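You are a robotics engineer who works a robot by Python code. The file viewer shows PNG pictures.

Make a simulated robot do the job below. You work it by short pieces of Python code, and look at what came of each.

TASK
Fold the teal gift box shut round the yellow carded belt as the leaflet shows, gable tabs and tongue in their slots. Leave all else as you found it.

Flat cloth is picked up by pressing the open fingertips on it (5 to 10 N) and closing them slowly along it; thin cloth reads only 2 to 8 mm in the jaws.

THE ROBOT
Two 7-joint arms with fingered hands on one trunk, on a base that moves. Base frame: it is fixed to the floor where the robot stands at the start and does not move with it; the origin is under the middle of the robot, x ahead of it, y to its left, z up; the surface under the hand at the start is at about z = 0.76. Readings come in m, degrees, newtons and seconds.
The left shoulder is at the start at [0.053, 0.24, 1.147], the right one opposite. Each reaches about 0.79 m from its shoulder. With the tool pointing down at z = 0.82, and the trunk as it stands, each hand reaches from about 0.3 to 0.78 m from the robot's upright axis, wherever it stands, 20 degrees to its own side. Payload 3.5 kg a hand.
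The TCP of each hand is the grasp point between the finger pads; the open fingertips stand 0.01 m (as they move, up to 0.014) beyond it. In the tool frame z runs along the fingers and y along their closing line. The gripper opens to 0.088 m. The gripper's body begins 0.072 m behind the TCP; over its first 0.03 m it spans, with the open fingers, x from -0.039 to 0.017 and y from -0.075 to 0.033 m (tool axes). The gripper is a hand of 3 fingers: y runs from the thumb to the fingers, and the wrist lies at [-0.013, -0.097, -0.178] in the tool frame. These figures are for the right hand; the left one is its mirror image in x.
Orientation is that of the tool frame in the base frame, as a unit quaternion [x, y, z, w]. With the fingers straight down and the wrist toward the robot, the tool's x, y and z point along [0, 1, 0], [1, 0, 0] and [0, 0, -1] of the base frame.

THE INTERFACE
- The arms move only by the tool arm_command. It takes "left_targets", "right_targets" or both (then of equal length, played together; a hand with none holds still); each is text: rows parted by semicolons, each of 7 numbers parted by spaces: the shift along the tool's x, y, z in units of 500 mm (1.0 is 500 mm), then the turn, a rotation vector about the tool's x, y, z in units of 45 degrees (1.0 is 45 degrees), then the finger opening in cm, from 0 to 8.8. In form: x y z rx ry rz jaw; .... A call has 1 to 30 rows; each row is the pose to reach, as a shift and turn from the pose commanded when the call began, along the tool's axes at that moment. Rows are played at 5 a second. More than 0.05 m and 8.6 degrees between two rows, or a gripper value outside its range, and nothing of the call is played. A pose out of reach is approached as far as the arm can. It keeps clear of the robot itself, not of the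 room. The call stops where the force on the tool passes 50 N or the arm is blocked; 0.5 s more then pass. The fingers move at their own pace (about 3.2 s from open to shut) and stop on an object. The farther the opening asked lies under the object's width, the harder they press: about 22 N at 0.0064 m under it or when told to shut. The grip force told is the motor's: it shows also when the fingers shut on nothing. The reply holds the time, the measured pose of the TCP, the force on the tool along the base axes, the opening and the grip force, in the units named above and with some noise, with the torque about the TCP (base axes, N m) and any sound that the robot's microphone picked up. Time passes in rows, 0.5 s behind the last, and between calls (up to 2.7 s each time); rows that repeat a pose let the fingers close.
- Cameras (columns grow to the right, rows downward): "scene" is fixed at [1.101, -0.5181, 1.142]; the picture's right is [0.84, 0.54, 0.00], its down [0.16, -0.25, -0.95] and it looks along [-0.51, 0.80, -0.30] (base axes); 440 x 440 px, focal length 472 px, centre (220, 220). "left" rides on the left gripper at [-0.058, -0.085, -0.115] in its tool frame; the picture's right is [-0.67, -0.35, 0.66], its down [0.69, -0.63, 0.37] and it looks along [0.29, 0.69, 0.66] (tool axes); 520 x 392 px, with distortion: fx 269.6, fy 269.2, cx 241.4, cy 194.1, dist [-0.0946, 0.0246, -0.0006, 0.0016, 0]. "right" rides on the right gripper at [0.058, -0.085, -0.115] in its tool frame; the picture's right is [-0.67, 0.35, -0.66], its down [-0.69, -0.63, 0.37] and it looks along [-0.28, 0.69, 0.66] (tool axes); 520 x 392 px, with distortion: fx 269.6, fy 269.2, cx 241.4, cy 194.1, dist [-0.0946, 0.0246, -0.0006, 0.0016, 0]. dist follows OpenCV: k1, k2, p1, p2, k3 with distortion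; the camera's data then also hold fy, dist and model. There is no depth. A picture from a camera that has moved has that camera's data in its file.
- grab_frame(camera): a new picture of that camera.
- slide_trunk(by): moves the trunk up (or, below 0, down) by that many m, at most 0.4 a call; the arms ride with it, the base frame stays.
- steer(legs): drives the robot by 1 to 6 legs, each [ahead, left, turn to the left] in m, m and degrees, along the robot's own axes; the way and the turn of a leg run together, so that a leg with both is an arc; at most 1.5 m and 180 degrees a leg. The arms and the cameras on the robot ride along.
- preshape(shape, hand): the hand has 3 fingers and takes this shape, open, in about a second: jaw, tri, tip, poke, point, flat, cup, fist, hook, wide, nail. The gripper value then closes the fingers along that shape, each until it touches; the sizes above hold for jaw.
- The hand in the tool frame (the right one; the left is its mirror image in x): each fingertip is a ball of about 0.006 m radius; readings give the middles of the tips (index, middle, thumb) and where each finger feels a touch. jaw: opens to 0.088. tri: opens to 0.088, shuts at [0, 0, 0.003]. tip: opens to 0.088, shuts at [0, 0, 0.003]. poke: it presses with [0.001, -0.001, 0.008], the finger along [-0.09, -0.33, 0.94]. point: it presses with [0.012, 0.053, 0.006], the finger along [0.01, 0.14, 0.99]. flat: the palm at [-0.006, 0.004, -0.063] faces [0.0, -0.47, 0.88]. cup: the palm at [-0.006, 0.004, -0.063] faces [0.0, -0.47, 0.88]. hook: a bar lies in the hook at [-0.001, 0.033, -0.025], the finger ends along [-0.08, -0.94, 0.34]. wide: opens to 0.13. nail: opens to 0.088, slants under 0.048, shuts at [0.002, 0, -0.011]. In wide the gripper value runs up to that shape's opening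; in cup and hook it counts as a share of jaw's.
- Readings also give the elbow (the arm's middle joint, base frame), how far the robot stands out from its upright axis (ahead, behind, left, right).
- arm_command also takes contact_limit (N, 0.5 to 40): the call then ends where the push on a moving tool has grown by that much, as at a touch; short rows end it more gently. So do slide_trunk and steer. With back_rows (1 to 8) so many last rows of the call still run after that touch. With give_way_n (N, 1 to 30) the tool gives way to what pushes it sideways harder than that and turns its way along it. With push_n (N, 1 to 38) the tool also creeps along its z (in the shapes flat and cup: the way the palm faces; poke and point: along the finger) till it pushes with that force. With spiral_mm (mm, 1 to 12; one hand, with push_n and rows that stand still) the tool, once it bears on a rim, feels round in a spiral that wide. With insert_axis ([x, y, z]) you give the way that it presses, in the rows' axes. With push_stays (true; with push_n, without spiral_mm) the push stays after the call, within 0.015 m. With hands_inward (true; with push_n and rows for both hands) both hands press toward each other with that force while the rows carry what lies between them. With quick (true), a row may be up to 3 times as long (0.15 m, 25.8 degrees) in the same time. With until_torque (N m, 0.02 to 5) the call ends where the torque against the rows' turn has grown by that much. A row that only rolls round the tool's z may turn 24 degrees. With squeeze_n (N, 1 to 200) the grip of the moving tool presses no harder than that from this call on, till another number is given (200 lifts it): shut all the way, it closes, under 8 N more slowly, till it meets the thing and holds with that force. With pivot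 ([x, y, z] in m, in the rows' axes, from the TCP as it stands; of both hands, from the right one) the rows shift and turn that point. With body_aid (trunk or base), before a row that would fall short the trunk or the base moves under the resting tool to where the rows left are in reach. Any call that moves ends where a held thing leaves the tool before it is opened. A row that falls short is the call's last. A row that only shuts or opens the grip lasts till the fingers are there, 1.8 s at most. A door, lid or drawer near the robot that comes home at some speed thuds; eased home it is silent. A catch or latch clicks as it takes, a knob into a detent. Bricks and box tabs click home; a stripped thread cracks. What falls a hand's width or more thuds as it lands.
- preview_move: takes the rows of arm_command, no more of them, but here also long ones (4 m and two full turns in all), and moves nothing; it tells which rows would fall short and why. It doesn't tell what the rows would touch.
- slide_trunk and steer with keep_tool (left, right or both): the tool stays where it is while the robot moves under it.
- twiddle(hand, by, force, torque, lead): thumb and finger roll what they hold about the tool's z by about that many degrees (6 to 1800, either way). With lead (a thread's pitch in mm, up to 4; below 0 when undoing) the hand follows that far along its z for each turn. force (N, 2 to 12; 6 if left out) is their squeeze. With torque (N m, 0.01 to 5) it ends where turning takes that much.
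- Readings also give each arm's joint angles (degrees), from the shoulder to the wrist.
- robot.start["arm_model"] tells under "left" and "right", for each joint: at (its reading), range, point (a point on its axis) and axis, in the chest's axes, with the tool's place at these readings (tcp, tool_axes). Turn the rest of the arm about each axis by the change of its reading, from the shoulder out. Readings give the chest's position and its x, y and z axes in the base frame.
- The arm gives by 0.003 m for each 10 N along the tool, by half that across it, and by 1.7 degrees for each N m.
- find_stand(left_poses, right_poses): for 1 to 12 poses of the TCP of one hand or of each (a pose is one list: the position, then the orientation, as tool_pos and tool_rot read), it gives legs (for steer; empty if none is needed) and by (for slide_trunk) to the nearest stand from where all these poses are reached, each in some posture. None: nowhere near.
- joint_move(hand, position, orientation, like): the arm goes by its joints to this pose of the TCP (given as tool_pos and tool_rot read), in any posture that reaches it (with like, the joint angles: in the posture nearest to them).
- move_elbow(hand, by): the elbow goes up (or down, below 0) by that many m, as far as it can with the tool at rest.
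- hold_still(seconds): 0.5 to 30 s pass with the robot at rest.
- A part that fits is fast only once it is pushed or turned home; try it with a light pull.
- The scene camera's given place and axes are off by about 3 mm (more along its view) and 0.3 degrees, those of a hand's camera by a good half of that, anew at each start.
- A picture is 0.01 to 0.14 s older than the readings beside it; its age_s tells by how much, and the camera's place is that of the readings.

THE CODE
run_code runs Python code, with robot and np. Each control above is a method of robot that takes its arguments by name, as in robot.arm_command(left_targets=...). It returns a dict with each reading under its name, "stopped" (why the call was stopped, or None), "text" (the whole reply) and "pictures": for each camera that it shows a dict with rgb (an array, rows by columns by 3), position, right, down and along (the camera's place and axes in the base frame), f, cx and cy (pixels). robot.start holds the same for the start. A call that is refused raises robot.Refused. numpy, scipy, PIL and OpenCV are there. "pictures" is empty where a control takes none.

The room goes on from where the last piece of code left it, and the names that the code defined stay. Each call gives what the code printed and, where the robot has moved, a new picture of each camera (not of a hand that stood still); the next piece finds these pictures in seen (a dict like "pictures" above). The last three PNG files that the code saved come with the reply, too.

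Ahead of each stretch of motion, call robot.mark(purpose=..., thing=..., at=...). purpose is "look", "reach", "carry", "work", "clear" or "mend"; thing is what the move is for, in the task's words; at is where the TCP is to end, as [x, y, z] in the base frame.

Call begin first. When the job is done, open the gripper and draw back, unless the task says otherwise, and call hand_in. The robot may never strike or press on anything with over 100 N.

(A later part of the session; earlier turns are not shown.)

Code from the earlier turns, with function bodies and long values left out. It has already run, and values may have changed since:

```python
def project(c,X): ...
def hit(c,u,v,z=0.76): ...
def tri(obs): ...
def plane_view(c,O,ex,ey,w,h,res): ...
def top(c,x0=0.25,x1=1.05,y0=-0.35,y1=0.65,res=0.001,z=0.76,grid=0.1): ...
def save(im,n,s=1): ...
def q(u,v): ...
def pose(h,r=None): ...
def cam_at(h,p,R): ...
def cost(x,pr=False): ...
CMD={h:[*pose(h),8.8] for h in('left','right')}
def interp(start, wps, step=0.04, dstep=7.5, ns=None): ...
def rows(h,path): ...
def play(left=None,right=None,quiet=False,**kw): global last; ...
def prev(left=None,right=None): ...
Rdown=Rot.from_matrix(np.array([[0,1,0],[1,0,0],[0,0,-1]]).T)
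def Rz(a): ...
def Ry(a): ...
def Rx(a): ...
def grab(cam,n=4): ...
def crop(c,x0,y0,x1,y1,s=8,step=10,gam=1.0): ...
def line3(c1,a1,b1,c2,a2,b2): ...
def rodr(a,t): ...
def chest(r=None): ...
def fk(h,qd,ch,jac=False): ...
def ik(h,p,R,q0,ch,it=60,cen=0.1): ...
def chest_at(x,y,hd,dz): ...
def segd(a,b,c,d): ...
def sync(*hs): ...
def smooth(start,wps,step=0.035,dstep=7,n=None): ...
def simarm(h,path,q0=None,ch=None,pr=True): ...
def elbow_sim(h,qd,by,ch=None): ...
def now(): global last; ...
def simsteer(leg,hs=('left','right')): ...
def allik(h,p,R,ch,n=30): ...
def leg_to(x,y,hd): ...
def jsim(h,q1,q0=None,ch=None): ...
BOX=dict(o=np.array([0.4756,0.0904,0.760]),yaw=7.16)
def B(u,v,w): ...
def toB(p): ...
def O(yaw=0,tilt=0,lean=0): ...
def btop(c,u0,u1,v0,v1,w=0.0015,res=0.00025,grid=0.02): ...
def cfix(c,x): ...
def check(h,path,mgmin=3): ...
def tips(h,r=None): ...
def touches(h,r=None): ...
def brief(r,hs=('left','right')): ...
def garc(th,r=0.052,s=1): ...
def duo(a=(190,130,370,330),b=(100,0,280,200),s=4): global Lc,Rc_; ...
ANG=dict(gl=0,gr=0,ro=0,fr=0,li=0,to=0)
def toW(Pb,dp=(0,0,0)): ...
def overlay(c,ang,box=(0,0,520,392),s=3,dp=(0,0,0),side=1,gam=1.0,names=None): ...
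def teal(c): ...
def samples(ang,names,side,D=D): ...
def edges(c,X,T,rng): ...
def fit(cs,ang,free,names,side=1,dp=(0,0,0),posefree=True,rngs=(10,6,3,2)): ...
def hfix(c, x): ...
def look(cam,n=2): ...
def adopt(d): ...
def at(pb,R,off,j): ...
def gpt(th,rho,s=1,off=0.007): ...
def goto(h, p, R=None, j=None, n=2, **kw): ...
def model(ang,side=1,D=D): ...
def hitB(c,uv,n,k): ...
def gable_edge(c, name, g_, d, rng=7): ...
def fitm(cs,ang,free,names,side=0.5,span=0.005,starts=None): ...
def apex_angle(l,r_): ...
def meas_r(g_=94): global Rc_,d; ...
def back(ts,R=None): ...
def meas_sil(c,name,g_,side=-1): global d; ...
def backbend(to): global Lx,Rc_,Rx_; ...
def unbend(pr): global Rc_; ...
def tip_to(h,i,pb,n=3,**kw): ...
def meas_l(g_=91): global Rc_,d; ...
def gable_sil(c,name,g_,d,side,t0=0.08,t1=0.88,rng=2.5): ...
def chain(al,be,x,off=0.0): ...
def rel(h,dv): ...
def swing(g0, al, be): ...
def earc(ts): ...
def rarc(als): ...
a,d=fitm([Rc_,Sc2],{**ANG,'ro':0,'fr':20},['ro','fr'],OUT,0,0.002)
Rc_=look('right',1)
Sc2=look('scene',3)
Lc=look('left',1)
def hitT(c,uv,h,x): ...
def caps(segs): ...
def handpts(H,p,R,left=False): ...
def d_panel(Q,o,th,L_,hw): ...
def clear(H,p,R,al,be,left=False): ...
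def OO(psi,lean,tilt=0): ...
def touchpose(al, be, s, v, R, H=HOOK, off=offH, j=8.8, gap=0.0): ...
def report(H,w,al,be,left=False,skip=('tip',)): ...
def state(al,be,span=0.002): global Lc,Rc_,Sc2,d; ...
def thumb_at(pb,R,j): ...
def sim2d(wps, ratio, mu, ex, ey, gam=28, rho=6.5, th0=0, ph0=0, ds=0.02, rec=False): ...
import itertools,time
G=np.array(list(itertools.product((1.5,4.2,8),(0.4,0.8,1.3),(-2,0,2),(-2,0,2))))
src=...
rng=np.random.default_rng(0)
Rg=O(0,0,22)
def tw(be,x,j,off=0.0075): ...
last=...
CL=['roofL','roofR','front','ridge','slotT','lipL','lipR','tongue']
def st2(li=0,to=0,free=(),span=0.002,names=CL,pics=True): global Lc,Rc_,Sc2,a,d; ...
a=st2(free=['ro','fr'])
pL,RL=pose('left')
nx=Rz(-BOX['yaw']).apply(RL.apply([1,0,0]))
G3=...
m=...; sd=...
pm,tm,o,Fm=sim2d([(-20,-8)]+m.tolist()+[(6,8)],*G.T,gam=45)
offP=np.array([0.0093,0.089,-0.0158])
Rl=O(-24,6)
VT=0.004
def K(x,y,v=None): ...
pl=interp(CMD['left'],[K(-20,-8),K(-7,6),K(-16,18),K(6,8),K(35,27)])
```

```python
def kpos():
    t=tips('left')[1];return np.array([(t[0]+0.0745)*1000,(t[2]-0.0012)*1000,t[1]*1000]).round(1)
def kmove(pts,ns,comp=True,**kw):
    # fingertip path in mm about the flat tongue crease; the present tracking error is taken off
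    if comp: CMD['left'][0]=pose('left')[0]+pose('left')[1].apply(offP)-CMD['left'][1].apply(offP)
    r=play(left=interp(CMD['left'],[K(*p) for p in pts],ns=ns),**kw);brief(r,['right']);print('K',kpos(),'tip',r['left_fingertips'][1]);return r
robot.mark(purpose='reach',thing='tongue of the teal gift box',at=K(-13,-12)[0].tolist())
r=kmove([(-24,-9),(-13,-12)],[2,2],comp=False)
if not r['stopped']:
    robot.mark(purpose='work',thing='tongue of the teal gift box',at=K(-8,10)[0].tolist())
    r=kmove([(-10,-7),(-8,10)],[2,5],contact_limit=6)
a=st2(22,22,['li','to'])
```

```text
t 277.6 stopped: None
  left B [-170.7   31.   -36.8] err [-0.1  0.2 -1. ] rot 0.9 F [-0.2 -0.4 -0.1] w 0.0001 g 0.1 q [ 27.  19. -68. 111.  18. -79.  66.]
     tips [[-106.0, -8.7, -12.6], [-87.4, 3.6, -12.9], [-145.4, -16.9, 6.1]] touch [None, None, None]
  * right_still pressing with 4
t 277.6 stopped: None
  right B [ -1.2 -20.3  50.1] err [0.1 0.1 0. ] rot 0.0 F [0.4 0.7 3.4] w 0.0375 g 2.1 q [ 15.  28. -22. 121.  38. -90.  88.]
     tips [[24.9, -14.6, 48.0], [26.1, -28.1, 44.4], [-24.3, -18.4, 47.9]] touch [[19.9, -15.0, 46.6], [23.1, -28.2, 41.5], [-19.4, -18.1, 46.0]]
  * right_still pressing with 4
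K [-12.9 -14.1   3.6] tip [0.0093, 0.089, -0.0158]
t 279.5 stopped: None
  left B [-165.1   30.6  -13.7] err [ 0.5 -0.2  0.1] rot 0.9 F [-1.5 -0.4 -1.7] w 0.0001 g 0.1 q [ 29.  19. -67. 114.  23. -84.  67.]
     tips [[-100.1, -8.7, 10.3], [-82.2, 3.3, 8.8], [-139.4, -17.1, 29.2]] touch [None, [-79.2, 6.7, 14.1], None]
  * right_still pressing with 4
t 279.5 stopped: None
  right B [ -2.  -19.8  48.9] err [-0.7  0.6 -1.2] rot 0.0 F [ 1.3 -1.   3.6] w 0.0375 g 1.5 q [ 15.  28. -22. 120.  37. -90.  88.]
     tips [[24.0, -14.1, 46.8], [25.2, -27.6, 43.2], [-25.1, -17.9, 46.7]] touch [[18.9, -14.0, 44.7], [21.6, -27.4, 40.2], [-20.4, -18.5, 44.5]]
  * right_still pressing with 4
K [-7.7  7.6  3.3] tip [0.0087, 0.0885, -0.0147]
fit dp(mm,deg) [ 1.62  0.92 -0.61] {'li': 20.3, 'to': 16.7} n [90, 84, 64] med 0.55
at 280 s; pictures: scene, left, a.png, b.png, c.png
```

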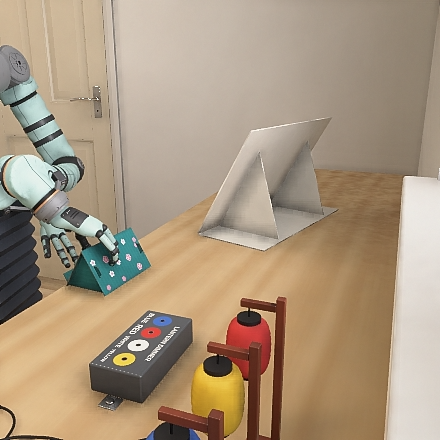

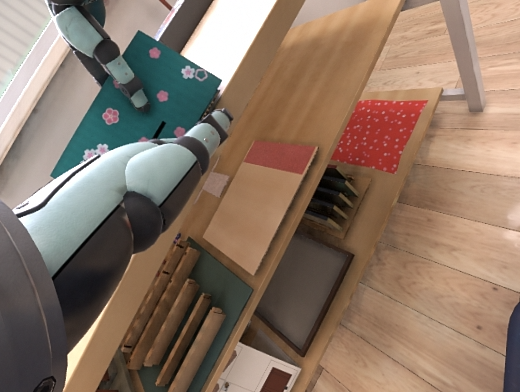

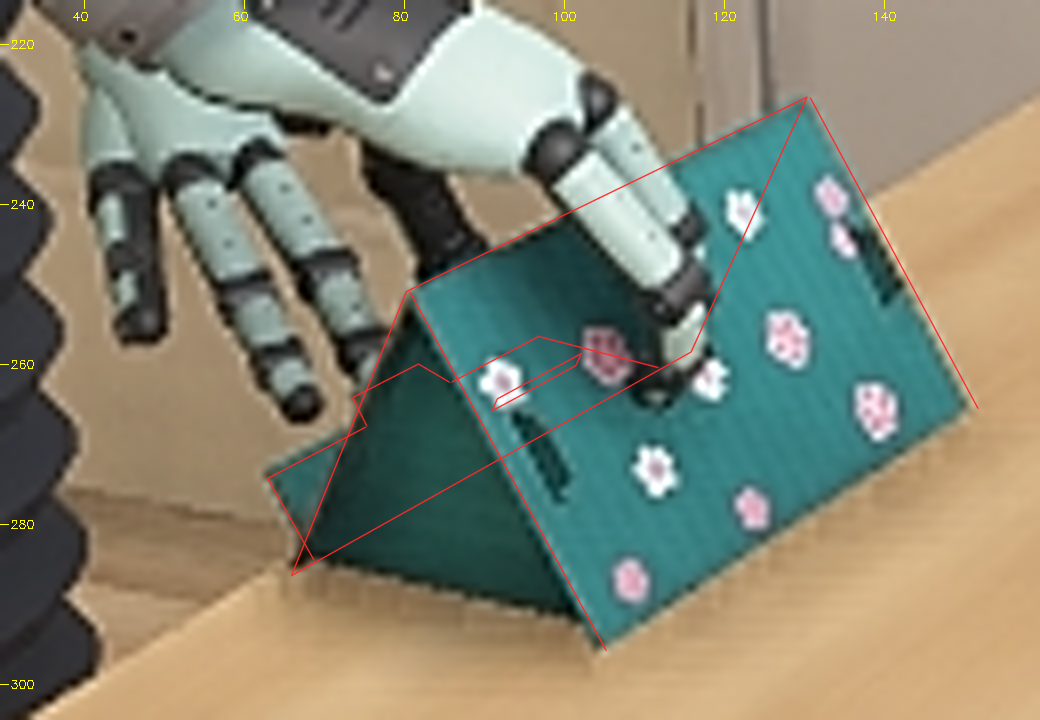

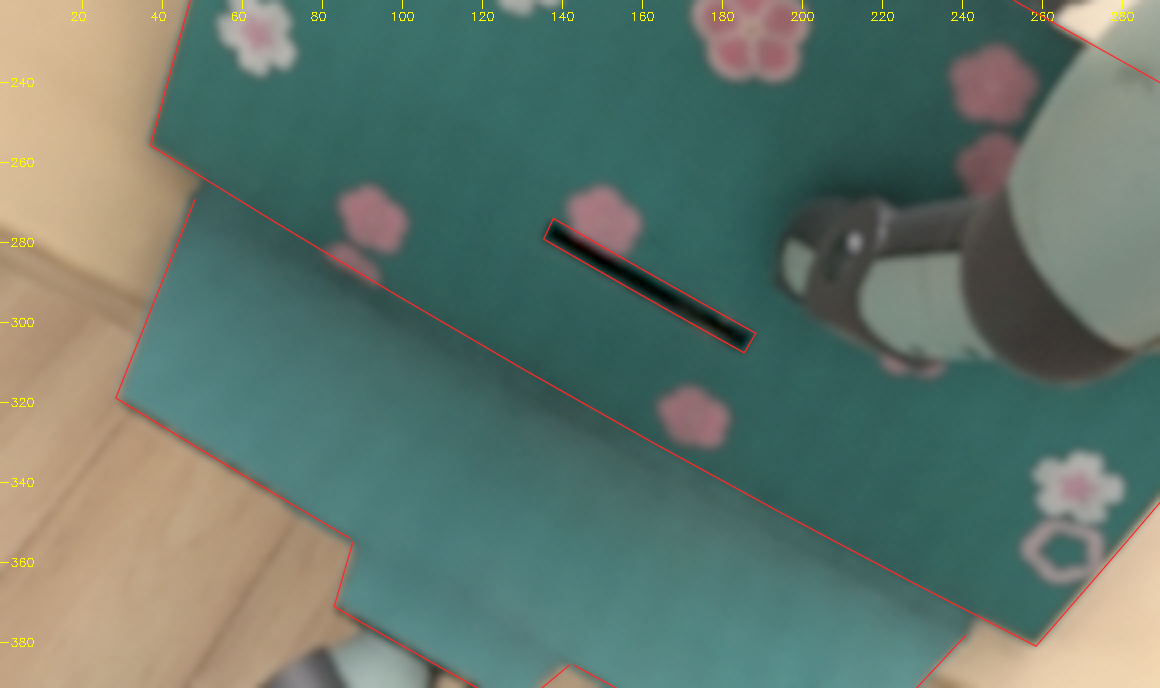

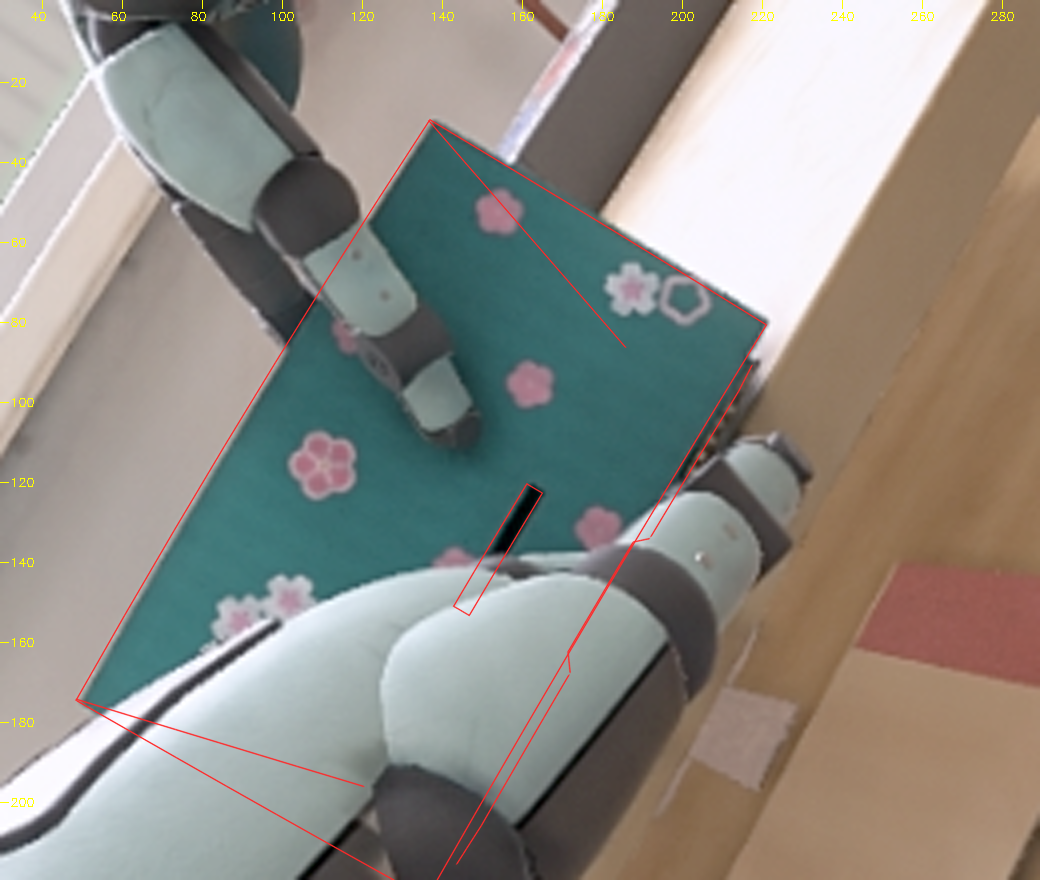

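```python
R4=look('right',6);S4=look('scene',6)
im=crop(R4,20,300,200,392,6,10).astype(float);g_=im[...,1];lo,hi=np.percentile(g_,[25,75])
save(np.clip((im-60)*3.2,0,255).astype(np.uint8),'a.png');save(crop(S4,55,245,100,292,22,5,0.7),'b.png')
Rf=robot.hold_still(seconds=1.0);last=Rf;brief(Rf)
```

```text
t 280.6 stopped: None
  left B [-164.1   30.9  -14.3] err [ 1.6  0.  -0.5] rot 0.8 F [-1.1  0.6 -1.5] w 0.0001 g 0.1 q [ 29.  18. -67. 114.  22. -84.  67.]
     tips [[-99.0, -8.2, 10.0], [-81.4, 4.2, 10.1], [-138.3, -16.7, 28.7]] touch [None, [-77.3, 6.9, 17.3], None]
  right B [ -2.1 -19.8  48.9] err [-0.8  0.6 -1.2] rot 0.0 F [ 1.2 -0.6  3.7] w 0.0375 g 1.1 q [ 15.  28. -22. 120.  37. -90.  88.]
     tips [[23.9, -14.1, 46.8], [25.1, -27.6, 43.2], [-25.2, -17.8, 46.7]] touch [[19.4, -13.2, 45.0], [22.3, -27.5, 39.3], [-19.5, -17.6, 44.2]]
  * right_still pressing with 4
at 281 s; pictures: scene, a.png, b.png
```

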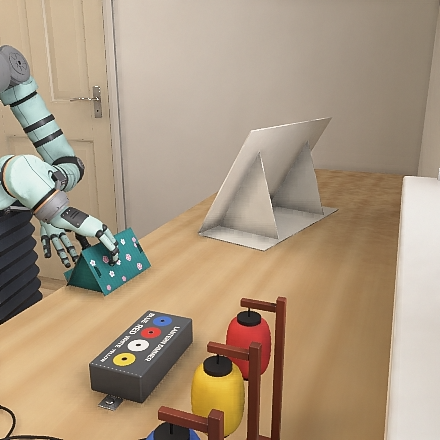

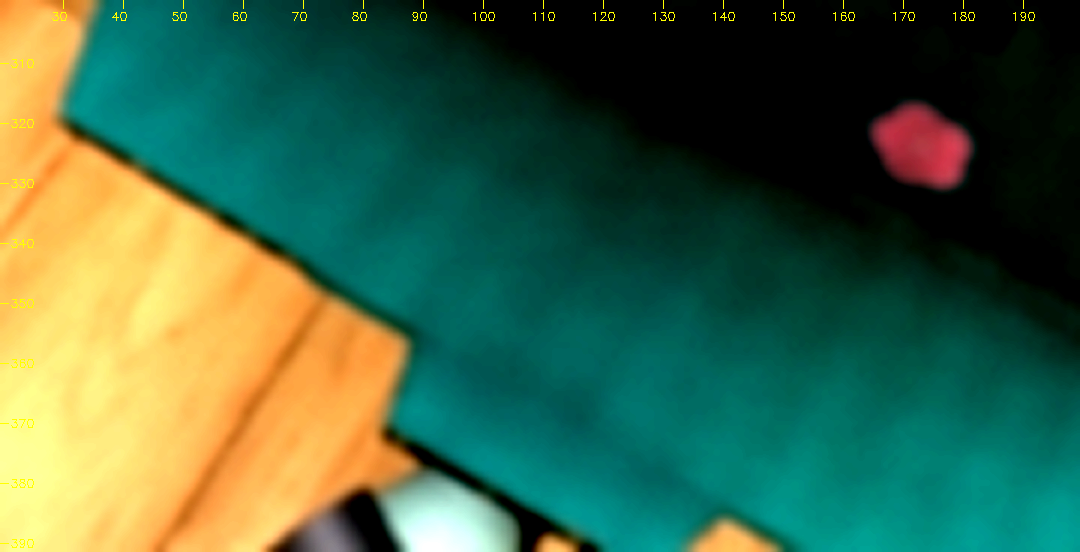

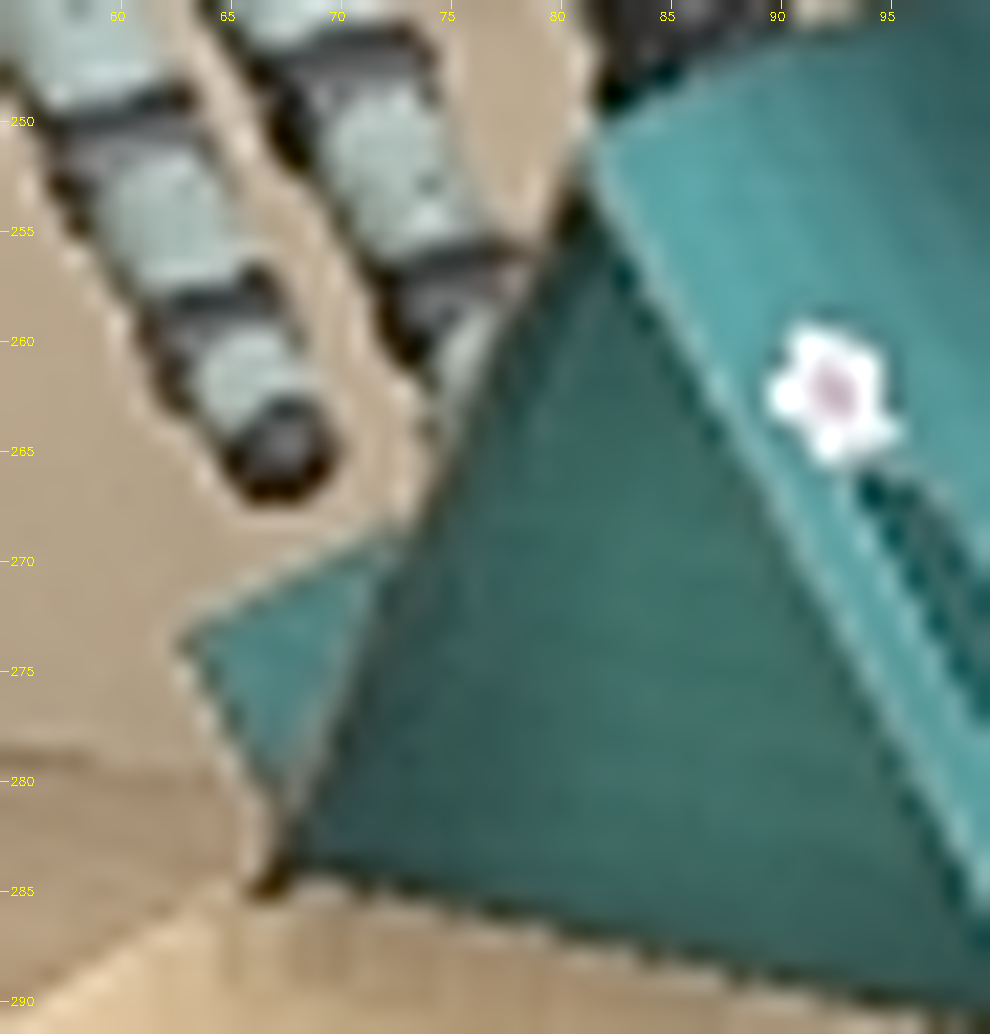

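```python
a=st2(22,22,['li','to'],pics=True)
for li,to,dd in[(0,0,(0,0,0))]+[(a['li'],t,d) for t in(0,10,20,30,40)]:
    T_=model({**ANG,'li':li,'to':to},0.5)['tongue'];uv=project(Rc_,toW(T_,dd));print(round(li),to,uv[0].round(1),(uv[1]-uv[0]).round(1),uv[3].round(1),(T_[1]*1000).round(1))
```

```text
fit dp(mm,deg) [ 1.27  0.57 -0.62] {'li': 26.5, 'to': 42.0} n [91, 88, 65] med 0.51
0 0 [ 88.1 365.1] [-5.7 20.4] [140.7 393.8] [-83.   12.2   0.9]
27 0 [ 89.4 352. ] [-5.6 18.3] [144.4 383.1] [-79.3  12.2  17.4]
27 10 [ 89.3 352.1] [-4.7 16.4] [144.3 383.2] [-78.5  12.2  18.7]
27 20 [ 89.3 352.2] [-3.5 14. ] [144.3 383.3] [-77.6  12.2  19.8]
27 30 [ 89.2 352.2] [-1.9 11.2] [144.3 383.4] [-76.5  12.2  20.8]
27 40 [ 89.2 352.2] [-0.1  8.2] [144.2 383.4] [-75.2  12.2  21.5]
at 281 s; pictures: a.png, b.png, c.png
```

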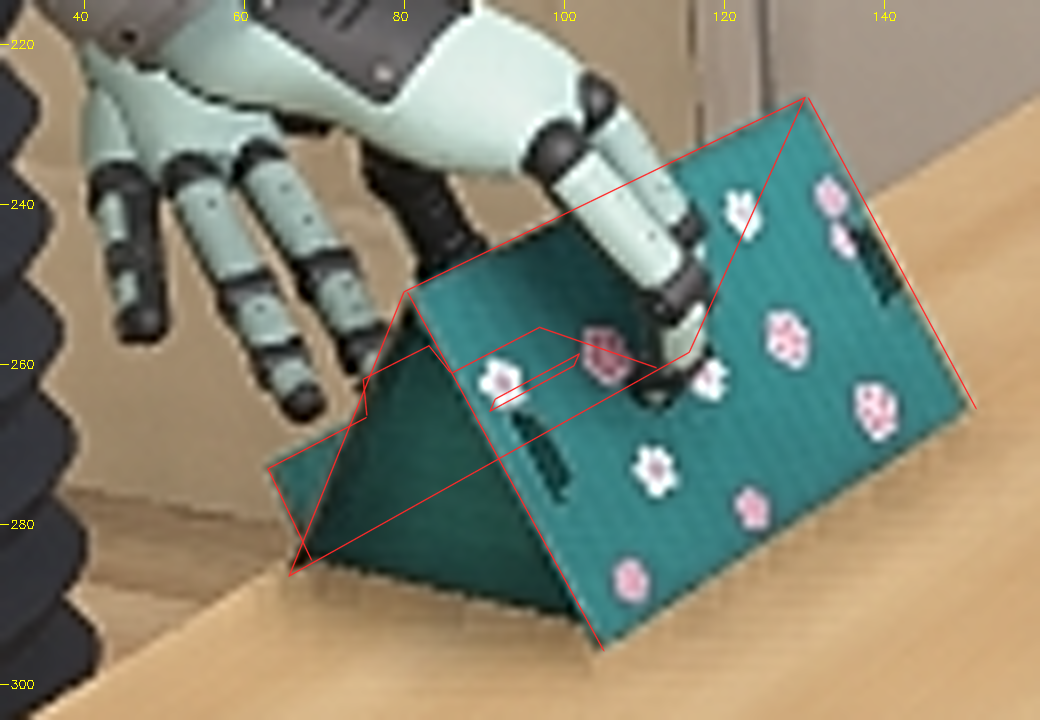

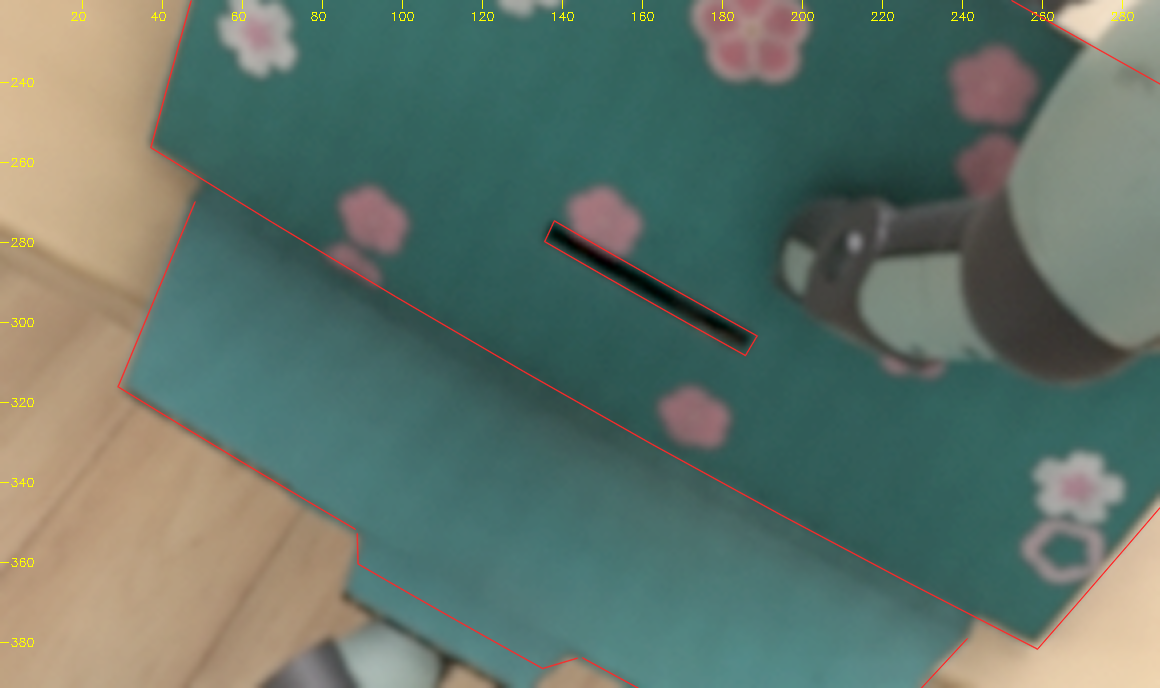

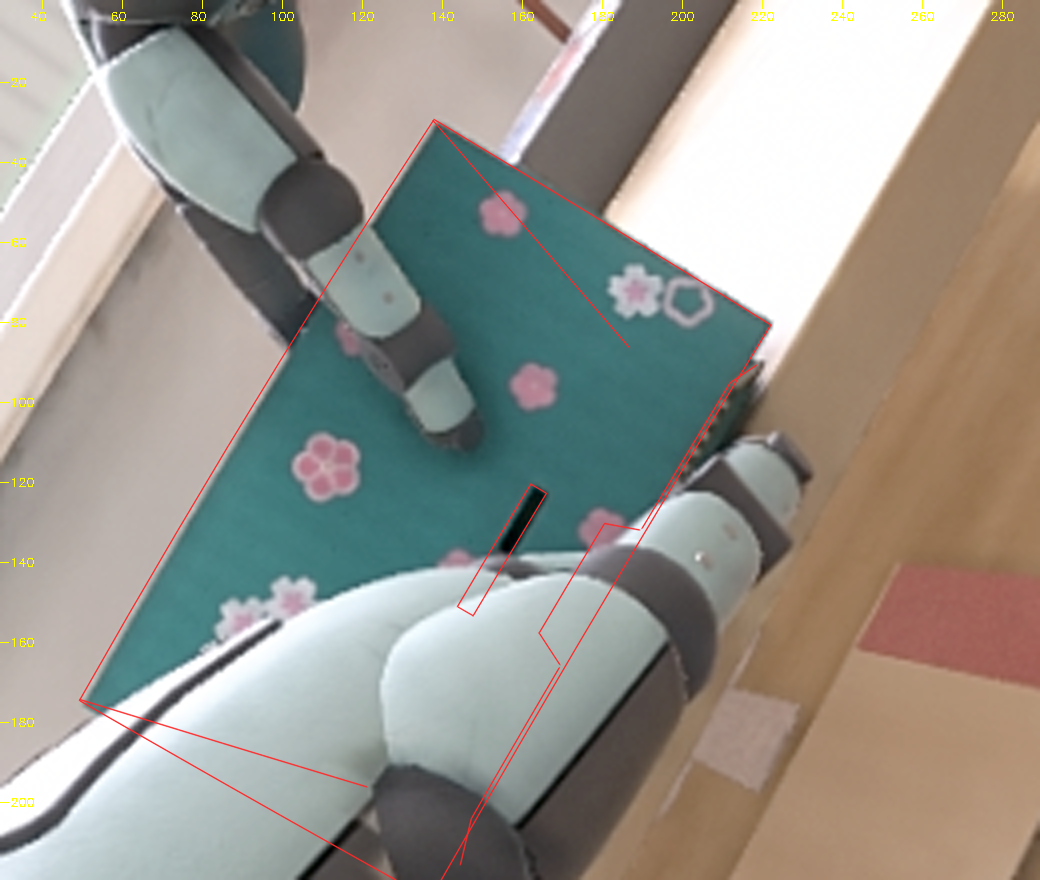

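```python
adopt(d)
s3=src.replace('def sim2v(wps,ratio,mu,ex,ey,','def sim3(wps,ratio,mu,ex,ey,sat,fric,')
s3=s3.replace('kt=4.0;kl=kt*ratio;kc=3.0','kl=65/(np.tanh(0.227/sat)+fric);kt=kl/ratio;kc=4.0')
s3=s3.replace('-kl*(th-0.5*thm)','-kl*np.tanh((th-0.5*thm)/sat)').replace('-kt*(ph-0.5*phm)','-kt*np.tanh((ph-0.5*phm)/sat)').replace('0.17*kl','fric*kl').replace('0.17*kt','fric*kt')
s3=s3.replace('for a_,b_ in zip(wps[:-1],wps[1:]):','for si,(a_,b_) in enumerate(zip(wps[:-1],wps[1:])):').replace('c=c0+np.c_[ex,ey]','c=c0+0*np.c_[ex,ey]')
exec(s3)
k0=kpos();print(k0)
pre=np.array([(-14.2,-12),(-11.3,-7),(k0[0],k0[1]+1)])
P=np.array([(ra,mu,0,0,sat,fr) for sat,fr in((0.1,0.3),(0.3,0.3),(1.0,0.15)) for mu in(0.6,1.1) for ra in(2,2.5,3,3.3,3.6,3.9,4.2)])
pm,tm,o,Fm=sim3(np.repeat(pre[:,None],len(P),1),*P.T,gam=45,rho=6.8)
for p_,x,f in zip(P,o[-1].T,Fm): print(p_[[0,1,4,5]],x.round(),f.round(1))
```

```text
[-8.2  8.9  2.7]
[2.  0.6 0.1 0.3] [26.  3.] 3.9
[2.5 0.6 0.1 0.3] [26.  5.] 3.9
[3.  0.6 0.1 0.3] [25.  8.] 3.8
[3.3 0.6 0.1 0.3] [25.  9.] 3.7
[3.6 0.6 0.1 0.3] [24. 12.] 3.7
[3.9 0.6 0.1 0.3] [24. 15.] 3.6
[4.2 0.6 0.1 0.3] [23. 18.] 3.5
[2.  1.1 0.1 0.3] [26.  3.] 4.0
[2.5 1.1 0.1 0.3] [26.  5.] 4.0
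[3.  1.1 0.1 0.3] [25.  8.] 4.0
[3.3 1.1 0.1 0.3] [25.  9.] 4.0
[3.6 1.1 0.1 0.3] [24. 12.] 3.9
[3.9 1.1 0.1 0.3] [24. 15.] 3.9
[4.2 1.1 0.1 0.3] [23. 18.] 3.8
[2.  0.6 0.3 0.3] [26.  5.] 3.2
[2.5 0.6 0.3 0.3] [25.  8.] 3.3
[3.  0.6 0.3 0.3] [25. 11.] 3.3
[3.3 0.6 0.3 0.3] [24. 13.] 3.2
[3.6 0.6 0.3 0.3] [24. 15.] 3.2
[3.9 0.6 0.3 0.3] [23. 17.] 3.1
[4.2 0.6 0.3 0.3] [23. 19.] 3.1
[2.  1.1 0.3 0.3] [26.  5.] 3.8
[2.5 1.1 0.3 0.3] [25.  8.] 3.8
[3.  1.1 0.3 0.3] [25. 11.] 3.9
[3.3 1.1 0.3 0.3] [24. 13.] 3.9
[3.6 1.1 0.3 0.3] [24. 15.] 3.8
[3.9 1.1 0.3 0.3] [23. 17.] 3.8
[4.2 1.1 0.3 0.3] [23. 18.] 3.7
[2.   0.6  1.   0.15] [26.  3.] 3.4
[2.5  0.6  1.   0.15] [25.  7.] 3.4
[3.   0.6  1.   0.15] [25. 11.] 3.4
[3.3  0.6  1.   0.15] [24. 13.] 3.4
[3.6  0.6  1.   0.15] [24. 15.] 3.4
[3.9  0.6  1.   0.15] [23. 17.] 3.4
[4.2  0.6  1.   0.15] [23. 19.] 3.3
[2.   1.1  1.   0.15] [26.  3.] 3.8
[2.5  1.1  1.   0.15] [26.  7.] 3.8
[3.   1.1  1.   0.15] [25. 10.] 3.8
[3.3  1.1  1.   0.15] [24. 12.] 3.9
[3.6  1.1  1.   0.15] [24. 14.] 3.9
[3.9  1.1  1.   0.15] [23. 17.] 3.8
[4.2  1.1  1.   0.15] [23. 19.] 3.7
at 281 s; pictures: none, as the robot has not moved
```

```python
P=np.array([(ra,mu,ex,ey,sat,fr) for ra,sat,fr in((3.3,0.1,0.3),(2.8,1.0,0.15)) for mu in(0.5,1.1) for ex,ey in((0,0),(-1.7,-1.7),(1.7,-1.7),(-1.7,1.7),(1.7,1.7))])
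def evalC(C):
    n=len(C);W=np.concatenate([np.tile(pre[None],(n,1,1)),C,np.tile([[[6,8.5]]],(n,1,1))],1);Ln=np.linalg.norm(np.diff(W,axis=1),axis=2).sum(1)
    W=np.repeat(W,len(P),0).transpose(1,0,2).copy();PP=np.tile(P,(n,1));W[3:]+=PP[:,2:4]
    pm,tm,o,Fm=sim3(W,*PP.T,ds=0.04,gam=45,rho=6.8);return (pm>145).reshape(n,-1),Ln,o,Fm.reshape(n,-1)
t0=time.time()
for m in(np.array([[-11,17],[-7,20],[-2,20],[3,17]],float),np.array([[-13,16],[-12,22],[-5,18],[1,14]],float)):
  sd=np.full(m.shape,2.0)
  for it in range(5):
    C=m+sd*rng.standard_normal((50,)+m.shape);ok,Ln,o,Fm=evalC(C)
    sc=ok.sum(1)-Ln*0.03;i=np.argsort(-sc)[:10];m=C[i].mean(0);sd=C[i].std(0)+0.3
  ok,Ln,o,Fm=evalC(m[None]);print(m.round(1).tolist(),ok.astype(int),Fm.round(0),o[:,:,5].round().tolist(),round(time.time()-t0))
```

```text
[[-10.6, 17.7], [-7.5, 18.6], [1.4, 21.0], [3.4, 13.1]] [[1 0 0 0 0 1 1 0 0 1 0 1 0 0 0 1 1 0 0 1]] [[10.  5.  4.  3.  5. 12.  9.  8.  4. 14. 11. 14.  5.  3.  8. 17. 17. 22.  5. 19.]] [[1.0, -0.0], [25.0, 10.0], [28.0, 10.0], [29.0, 27.0], [29.0, 103.0], [11.0, 158.0], [3.0, 176.0]] 15
[[-11.5, 14.2], [-10.9, 16.8], [-4.1, 19.4], [2.4, 13.7]] [[1 0 0 0 0 1 1 0 0 1 1 1 0 0 0 1 1 0 0 1]] [[ 8.  4.  3.  3.  5. 12. 11.  7.  4. 13. 15. 15.  4.  3.  6. 17. 15. 19.  4. 19.]] [[1.0, -0.0], [25.0, 10.0], [24.0, 10.0], [26.0, 11.0], [25.0, 69.0], [13.0, 153.0], [3.0, 176.0]] 30
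at 281 s; pictures: none, as the robot has not moved
```

```python
pR,RR=pose('right');nx=Rz(-BOX['yaw']).apply(RR.apply([1,0,0]))
for uv in((143,106),(137,98),(129,88),(119,73),(106,52)):
    X=hitB(Lc,uv,nx,nx@toB(pR));print('thumb',uv,(RR.inv().apply(B(*X)-pR)*1000).round(1))
for uv in((111,263),(114,257),(113,251),(106,242),(98,233)):
    X=hitB(Sc2,uv,nx,nx@toB(pR)-0.009);print('mid',uv,(RR.inv().apply(B(*X)-pR)*1000).round(1))
print(last['right_fingertips'],project(Lc,pR+RR.apply(last['right_fingertips'][2])),project(Sc2,pR+RR.apply(last['right_fingertips'][1])))
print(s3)
save(crop(Sc2,0,130,170,310,6,20,0.8),'a.png')
```

```text
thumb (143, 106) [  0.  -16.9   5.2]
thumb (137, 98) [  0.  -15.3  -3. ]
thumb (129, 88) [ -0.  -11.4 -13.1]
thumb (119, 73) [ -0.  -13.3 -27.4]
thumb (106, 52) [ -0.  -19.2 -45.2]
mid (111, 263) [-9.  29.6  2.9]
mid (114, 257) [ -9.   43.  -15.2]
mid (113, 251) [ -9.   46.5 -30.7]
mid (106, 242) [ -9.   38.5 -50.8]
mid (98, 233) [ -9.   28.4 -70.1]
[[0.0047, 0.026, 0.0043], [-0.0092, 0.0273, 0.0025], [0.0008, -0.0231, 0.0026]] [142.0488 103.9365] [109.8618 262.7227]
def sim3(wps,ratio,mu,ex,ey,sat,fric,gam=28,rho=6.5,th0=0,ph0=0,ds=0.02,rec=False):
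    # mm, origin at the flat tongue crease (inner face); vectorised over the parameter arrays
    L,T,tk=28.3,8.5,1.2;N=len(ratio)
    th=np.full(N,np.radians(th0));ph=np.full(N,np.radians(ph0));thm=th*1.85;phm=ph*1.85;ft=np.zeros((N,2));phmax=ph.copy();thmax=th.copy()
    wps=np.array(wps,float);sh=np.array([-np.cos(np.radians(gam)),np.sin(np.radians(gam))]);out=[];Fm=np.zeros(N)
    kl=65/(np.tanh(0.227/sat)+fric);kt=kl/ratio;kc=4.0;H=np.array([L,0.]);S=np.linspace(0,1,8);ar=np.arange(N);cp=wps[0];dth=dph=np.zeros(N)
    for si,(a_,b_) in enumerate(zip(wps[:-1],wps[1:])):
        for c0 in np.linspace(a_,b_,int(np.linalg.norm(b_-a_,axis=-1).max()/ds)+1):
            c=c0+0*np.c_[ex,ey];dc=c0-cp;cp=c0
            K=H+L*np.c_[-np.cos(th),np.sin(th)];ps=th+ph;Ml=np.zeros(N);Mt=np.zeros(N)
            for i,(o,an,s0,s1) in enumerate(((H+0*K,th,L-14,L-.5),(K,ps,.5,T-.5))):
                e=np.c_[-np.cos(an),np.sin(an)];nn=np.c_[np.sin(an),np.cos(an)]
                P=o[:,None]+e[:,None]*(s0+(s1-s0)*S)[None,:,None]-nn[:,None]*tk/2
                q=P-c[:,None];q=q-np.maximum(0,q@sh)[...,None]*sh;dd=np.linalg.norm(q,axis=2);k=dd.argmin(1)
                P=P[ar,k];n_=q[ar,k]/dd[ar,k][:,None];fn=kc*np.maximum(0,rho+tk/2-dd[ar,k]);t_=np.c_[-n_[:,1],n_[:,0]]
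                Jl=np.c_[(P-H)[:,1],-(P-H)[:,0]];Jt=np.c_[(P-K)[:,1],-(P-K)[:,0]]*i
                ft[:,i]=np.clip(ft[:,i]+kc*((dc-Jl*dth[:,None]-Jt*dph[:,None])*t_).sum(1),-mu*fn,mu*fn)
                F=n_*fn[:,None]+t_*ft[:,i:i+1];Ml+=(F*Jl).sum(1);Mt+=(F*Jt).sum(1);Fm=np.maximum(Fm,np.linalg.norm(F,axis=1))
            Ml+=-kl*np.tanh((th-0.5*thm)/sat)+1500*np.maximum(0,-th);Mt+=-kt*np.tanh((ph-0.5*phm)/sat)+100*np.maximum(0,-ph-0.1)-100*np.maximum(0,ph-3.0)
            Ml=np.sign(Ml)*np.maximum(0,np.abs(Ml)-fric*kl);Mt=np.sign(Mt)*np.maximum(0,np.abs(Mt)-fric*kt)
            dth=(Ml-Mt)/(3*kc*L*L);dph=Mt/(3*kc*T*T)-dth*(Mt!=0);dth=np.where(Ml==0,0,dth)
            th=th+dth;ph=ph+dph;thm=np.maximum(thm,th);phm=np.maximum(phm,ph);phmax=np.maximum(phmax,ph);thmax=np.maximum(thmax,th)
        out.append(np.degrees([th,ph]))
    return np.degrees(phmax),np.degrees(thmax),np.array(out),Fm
at 281 s; pictures: a.png
```

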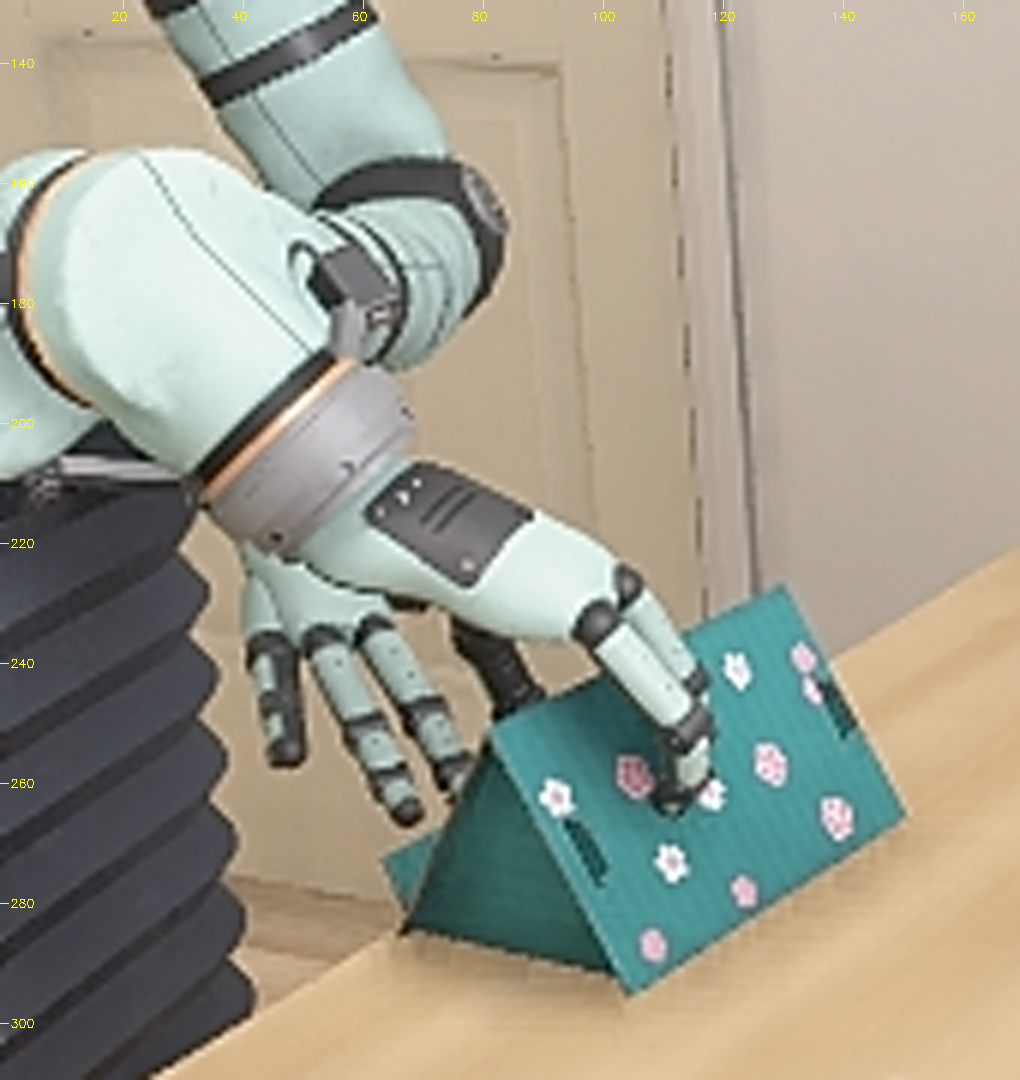

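```python
def simF(W,ratio,mu,sat,fric,th0=26,ph0=11,thm0=26,phm0=11,ds=0.03,rho=6.8,DU=21.8,DW=-1.5):
    # W[k,N,3]: index tip x,y (mm about the flat tongue crease) and the fork's tilt
    L,T,tk=28.3,8.5,1.2;N=len(ratio);f_=lambda x:np.full(N,np.radians(x))
    th,ph,thm,phm=f_(th0),f_(ph0),f_(thm0),f_(phm0);ft=np.zeros((N,4));out=[];Fm=np.zeros(N);gap=np.full(N,99.)
    kl=65/(np.tanh(0.227/sat)+fric);kt=kl/ratio;kc=4.0;H=np.array([L,0.]);S=np.linspace(0,1,8);ar=np.arange(N);cp=None;dth=dph=np.zeros(N)
    for a_,b_ in zip(W[:-1],W[1:]):
        for w in np.linspace(a_,b_,int(np.linalg.norm((b_-a_)*[1,1,.38],axis=-1).max()/ds)+2):
            ta=np.radians(w[:,2]);cs=[w[:,:2],w[:,:2]+np.c_[DU*np.cos(ta)-DW*np.sin(ta),DU*np.sin(ta)+DW*np.cos(ta)]];sh=np.c_[-np.cos(1.047-ta),np.sin(1.047-ta)]
            dc=[c-p for c,p in zip(cs,cp or cs)];cp=cs;gap=np.minimum(gap,-(cs[1][:,0]-28.5)*.866+cs[1][:,1]*.5-rho)
            Kk=H+L*np.c_[-np.cos(th),np.sin(th)];ps=th+ph;Ml=np.zeros(N);Mt=np.zeros(N)
            for i,(o,an,s0,s1) in enumerate(((H+0*Kk,th,L-21,L-.5),(Kk,ps,.5,T-.5))):
              e=np.c_[-np.cos(an),np.sin(an)];nn=np.c_[np.sin(an),np.cos(an)];PP=o[:,None]+e[:,None]*(s0+(s1-s0)*S)[None,:,None]-nn[:,None]*tk/2
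              for j in(0,1):
                q=PP-cs[j][:,None];q=q-np.maximum(0,(q*sh[:,None]).sum(2))[...,None]*sh[:,None];dd=np.linalg.norm(q,axis=2);k=dd.argmin(1)
                P_=PP[ar,k];n_=q[ar,k]/dd[ar,k][:,None];fn=kc*np.maximum(0,rho+tk/2-dd[ar,k]);t_=np.c_[-n_[:,1],n_[:,0]]
                Jl=np.c_[(P_-H)[:,1],-(P_-H)[:,0]];Jt=np.c_[(P_-Kk)[:,1],-(P_-Kk)[:,0]]*i;m_=2*i+j
                ft[:,m_]=np.clip(ft[:,m_]+kc*((dc[j]-Jl*dth[:,None]-Jt*dph[:,None])*t_).sum(1),-mu*fn,mu*fn)
                F=n_*fn[:,None]+t_*ft[:,m_:m_+1];Ml+=(F*Jl).sum(1);Mt+=(F*Jt).sum(1);Fm=np.maximum(Fm,np.linalg.norm(F,axis=1)*(ph<2.7))
            Ml+=-kl*np.tanh((th-0.5*thm)/sat)+1500*np.maximum(0,-th);Mt+=-kt*np.tanh((ph-0.5*phm)/sat)+100*np.maximum(0,-ph-0.1)-100*np.maximum(0,ph-3.0)
            Ml=np.sign(Ml)*np.maximum(0,np.abs(Ml)-fric*kl);Mt=np.sign(Mt)*np.maximum(0,np.abs(Mt)-fric*kt)
            dth=(Ml-Mt)/(3*kc*L*L);dph=Mt/(3*kc*T*T)-dth*(Mt!=0);dth=np.where(Ml==0,0,dth)
            th=th+dth;ph=ph+dph;thm=np.maximum(thm,th);phm=np.maximum(phm,ph)
        out.append(np.degrees([th,ph]))
    return np.degrees(phm),np.array(out),Fm,gap
P=np.array([(ra,mu,sat,fr,ex,ey) for ra,sat,fr in((3.3,0.1,0.3),(2.6,1.0,0.15)) for mu in(0.5,1.1) for ex,ey in((0,0),(-1.7,-1.7),(1.7,-1.7),(-1.7,1.7),(1.7,1.7))])
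def evalF(C):
    n=len(C);W=np.concatenate([C[:,:1]+[-8,3,0],C,np.tile([[[6,8.5,20]]],(n,1,1))],1)
    W=np.repeat(W,len(P),0).transpose(1,0,2).copy();PP=np.tile(P,(n,1));W[:,:,:2]+=PP[:,4:6]
    pm,o,Fm,gap=simF(W,*PP[:,:4].T,ds=0.04);return (pm>145).reshape(n,-1),o,Fm.reshape(n,-1),gap.reshape(n,-1)
t0=time.time()
Cs=np.array([[[-12,5,28],[-9,7,5],[-5,9,8],[0,12,15]],[[-12,4,30],[-8,5,12],[-6,8,12],[0,12,16]],[[-12,3,32],[-9,5,8],[-6,7,5],[0,12,15]],[[-13,5,25],[-10,2,18],[-7,5,18],[-2,11,18]]],float)
ok,o,Fm,gap=evalF(Cs)
for i in range(len(Cs)): print(ok[i].astype(int),Fm[i].round(0).astype(int),gap[i].min().round(1),o[:,:,i*len(P)+5].round().tolist())
print(time.time()-t0)
```

```text
[1 1 0 1 0 1 1 1 1 0 0 0 0 0 0 0 1 0 1 0] [21 30 23 19 13 21 30 23 19 22 21 30 23 19 12 29 30 23 19 17] -0.5 [[15.0, 5.0], [9.0, 53.0], [12.0, 79.0], [11.0, 144.0], [2.0, 175.0]]
[0 0 0 0 0 0 0 0 1 0 0 0 0 0 0 0 0 0 0 0] [23 28 26 21 14 23 28 26 21 14 23 28 26 21 14 23 28 26 21 14] -0.5 [[15.0, 4.0], [11.0, 40.0], [16.0, 50.0], [37.0, 27.0], [39.0, 27.0]]
[1 0 0 1 0 1 0 0 1 0 0 0 0 0 0 0 0 0 1 0] [25 26 28 22 16 25 26 28 22 20 25 26 28 22 16 25 26 28 26 16] -0.5 [[15.0, 4.0], [8.0, 47.0], [10.0, 72.0], [12.0, 141.0], [2.0, 175.0]]
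[0 0 0 0 0 0 0 0 0 0 0 0 0 0 0 0 0 0 0 0] [25 25 27 23 16 25 25 27 23 16 25 25 27 23 16 25 25 27 23 16] -0.5 [[15.0, 4.0], [6.0, 35.0], [13.0, 36.0], [31.0, 20.0], [40.0, 20.0]]
0.49205803871154785
at 281 s; pictures: none, as the robot has not moved
```

```python
def evalF(C,th0=16,ph0=6):
    n=len(C);W=np.concatenate([C[:,:1]+[-6,2,0],C,np.tile([[[5.5,8.5,24]]],(n,1,1))],1)
    W=np.repeat(W,len(P),0).transpose(1,0,2).copy();PP=np.tile(P,(n,1));W[:,:,:2]+=PP[:,4:6]
    pm,o,Fm,gap=simF(W,*PP[:,:4].T,ds=0.04,th0=th0,ph0=ph0);return (pm>145).reshape(n,-1),o,Fm.reshape(n,-1),gap.reshape(n,-1)
m=np.array([[-11,6,32],[-10,9,5],[-6,11,2],[0,12,15]],float);sd=np.tile([2,2,5.],(4,1));t0=time.time()
for it in range(10):
    C=m+sd*rng.standard_normal((50,)+m.shape);C[:,:,2]=np.clip(C[:,:,2],-6,38);ok,o,Fm,gap=evalF(C)
    sc=ok.sum(1)-Fm.mean(1)*0.7+np.minimum(0,gap.min(1));i=np.argsort(-sc)[:10];m=C[i].mean(0);sd=C[i].std(0)+0.3
for t_,p_ in((16,6),(22,10)):
    ok,o,Fm,gap=evalF(m[None],t_,p_);print(m.round(1).tolist(),ok.astype(int),Fm.round(0),gap.min(),o[:,:,5].round().tolist(),round(time.time()-t0))
offI=np.array([-0.0095,0.0772,-0.0173])
def Rfk(t,yaw=-48): return Rz(BOX['yaw'])*Ry(-t)*Rz(yaw)*Rdown
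def KI(x,y,t,v=0.002): return at((-0.0745+x/1000,v,0.0012+y/1000),Rfk(t),offI,8.8)
for w in m:
    k=KI(*w);print(w.round(),'mid',(toB(k[0]+k[1].apply(offP))*1000).round(1),'thumb',(toB(k[0]+k[1].apply([-0.033,0.0465,-0.039]))*1000).round(),'wrist',(toB(k[0]+k[1].apply([0.013,-0.097,-0.178]))*1000).round(),'cam',(toB(k[0]+k[1].apply([-0.058,-0.085,-0.115]))*1000).round())
pl=interp(CMD['left'],[KI(*w) for w in m]);check('left',pl);prev(left=pl)
```

```text
[[-15.4, 8.0, 27.6], [-9.7, 8.8, -1.3], [-3.5, 7.9, 0.1], [0.1, 9.8, 11.1]] [[1 1 1 1 1 1 1 1 1 1 1 1 1 1 1 1 1 1 1 1]] [[ 9.  8. 12.  9. 13. 11. 11. 17. 10. 13. 14. 14. 17. 15. 16. 18. 18. 19. 18. 19.]] 1.019077431195674 [[15.0, 6.0], [6.0, 64.0], [3.0, 118.0], [6.0, 151.0], [2.0, 174.0]] 41
[[-15.4, 8.0, 27.6], [-9.7, 8.8, -1.3], [-3.5, 7.9, 0.1], [0.1, 9.8, 11.1]] [[1 1 1 1 1 1 1 1 1 1 1 1 1 1 1 1 1 1 1 1]] [[ 9. 16. 12.  9. 12. 11. 16. 17. 11. 13. 15. 16. 17. 16. 16. 19. 18. 21. 18. 21.]] 1.019077431195674 [[15.0, 7.0], [6.0, 64.0], [3.0, 117.0], [6.0, 151.0], [2.0, 174.0]] 42
[-15.   8.  28.] mid [-69.8   5.8  18. ] thumb [-134.    9.   11.] wrist [-253.  147.  105.] cam [-263.   90.   29.]
[-10.   9.  -1.] mid [-62.3   5.8   8. ] thumb [-122.    9.   33.] wrist [-180.  147.  173.] cam [-227.   90.  111.]
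[-3.  8.  0.] mid [-56.1   5.8   7.6] thumb [-116.    9.   31.] wrist [-178.  147.  170.] cam [-223.   90.  107.]
[ 0. 10. 11.] mid [-52.6   5.8  13.8] thumb [-116.    9.   25.] wrist [-203.  147.  149.] cam [-235.   90.   79.]
  sim left: err 0.0000 margin 30 leaf 0.275 q [ 52.  32. -80. 108.  31. -54.  49.] elbow [0.1   0.452 0.968] min wrist z 0.865
every row is in reach
left fingertips at the last pose, as now bent (base frame): [[0.392, 0.085, 0.77], [0.412, 0.092, 0.774], [0.349, 0.086, 0.785]]
at 281 s; pictures: scene
```

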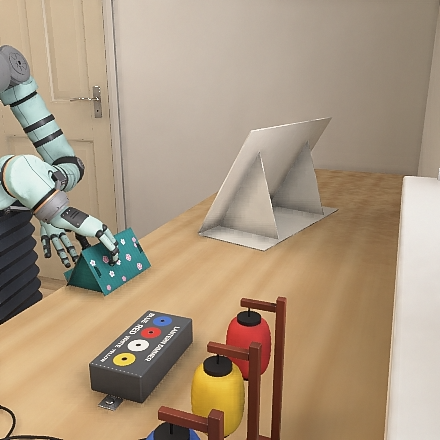

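```python
m=np.array([[-12,5,34],[-10,11,-2],[-4,12,-8],[1.5,11,2]],float);sd=np.tile([1.5,1.5,4.],(4,1));t0=time.time()
for it in range(9):
    C=m+sd*rng.standard_normal((50,)+m.shape);C[:,:,2]=np.clip(C[:,:,2],-15,36);ok,o,Fm,gap=evalF(C)
    sc=ok.sum(1)*0.5-Fm.mean(1)+np.minimum(0,gap.min(1));i=np.argsort(-sc)[:10];m=C[i].mean(0);sd=C[i].std(0)+0.25
for t_,p_ in((16,6),(22,10)):
    ok,o,Fm,gap=evalF(m[None],t_,p_);print(m.round(1).tolist(),ok.astype(int),Fm.round(0),gap.min(),o[:,:,5].round().tolist(),round(time.time()-t0))
```

```text
[[-15.0, 9.8, 28.2], [-12.2, 14.0, -7.6], [-3.1, 14.5, -2.8], [-2.4, 9.9, 6.8]] [[0 0 1 0 1 0 0 1 0 1 0 0 1 0 1 0 0 1 0 1]] [[ 3.  3.  7.  2.  7.  5.  4. 10.  2.  8.  3.  3. 13.  2. 13.  7.  4. 18.  3. 15.]] 1.019077431195674 [[15.0, 6.0], [10.0, 9.0], [11.0, 7.0], [6.0, 6.0], [6.0, 6.0]] 37
[[-15.0, 9.8, 28.2], [-12.2, 14.0, -7.6], [-3.1, 14.5, -2.8], [-2.4, 9.9, 6.8]] [[0 0 1 0 1 0 0 1 0 1 0 0 1 0 1 0 0 1 0 1]] [[ 3.  9.  7.  2.  7.  5.  9. 10.  2.  8.  3.  9. 13.  2. 14.  7.  9. 18.  3. 18.]] 1.019077431195674 [[15.0, 7.0], [10.0, 10.0], [11.0, 7.0], [6.0, 7.0], [6.0, 7.0]] 38
at 281 s; pictures: none, as the robot has not moved
```

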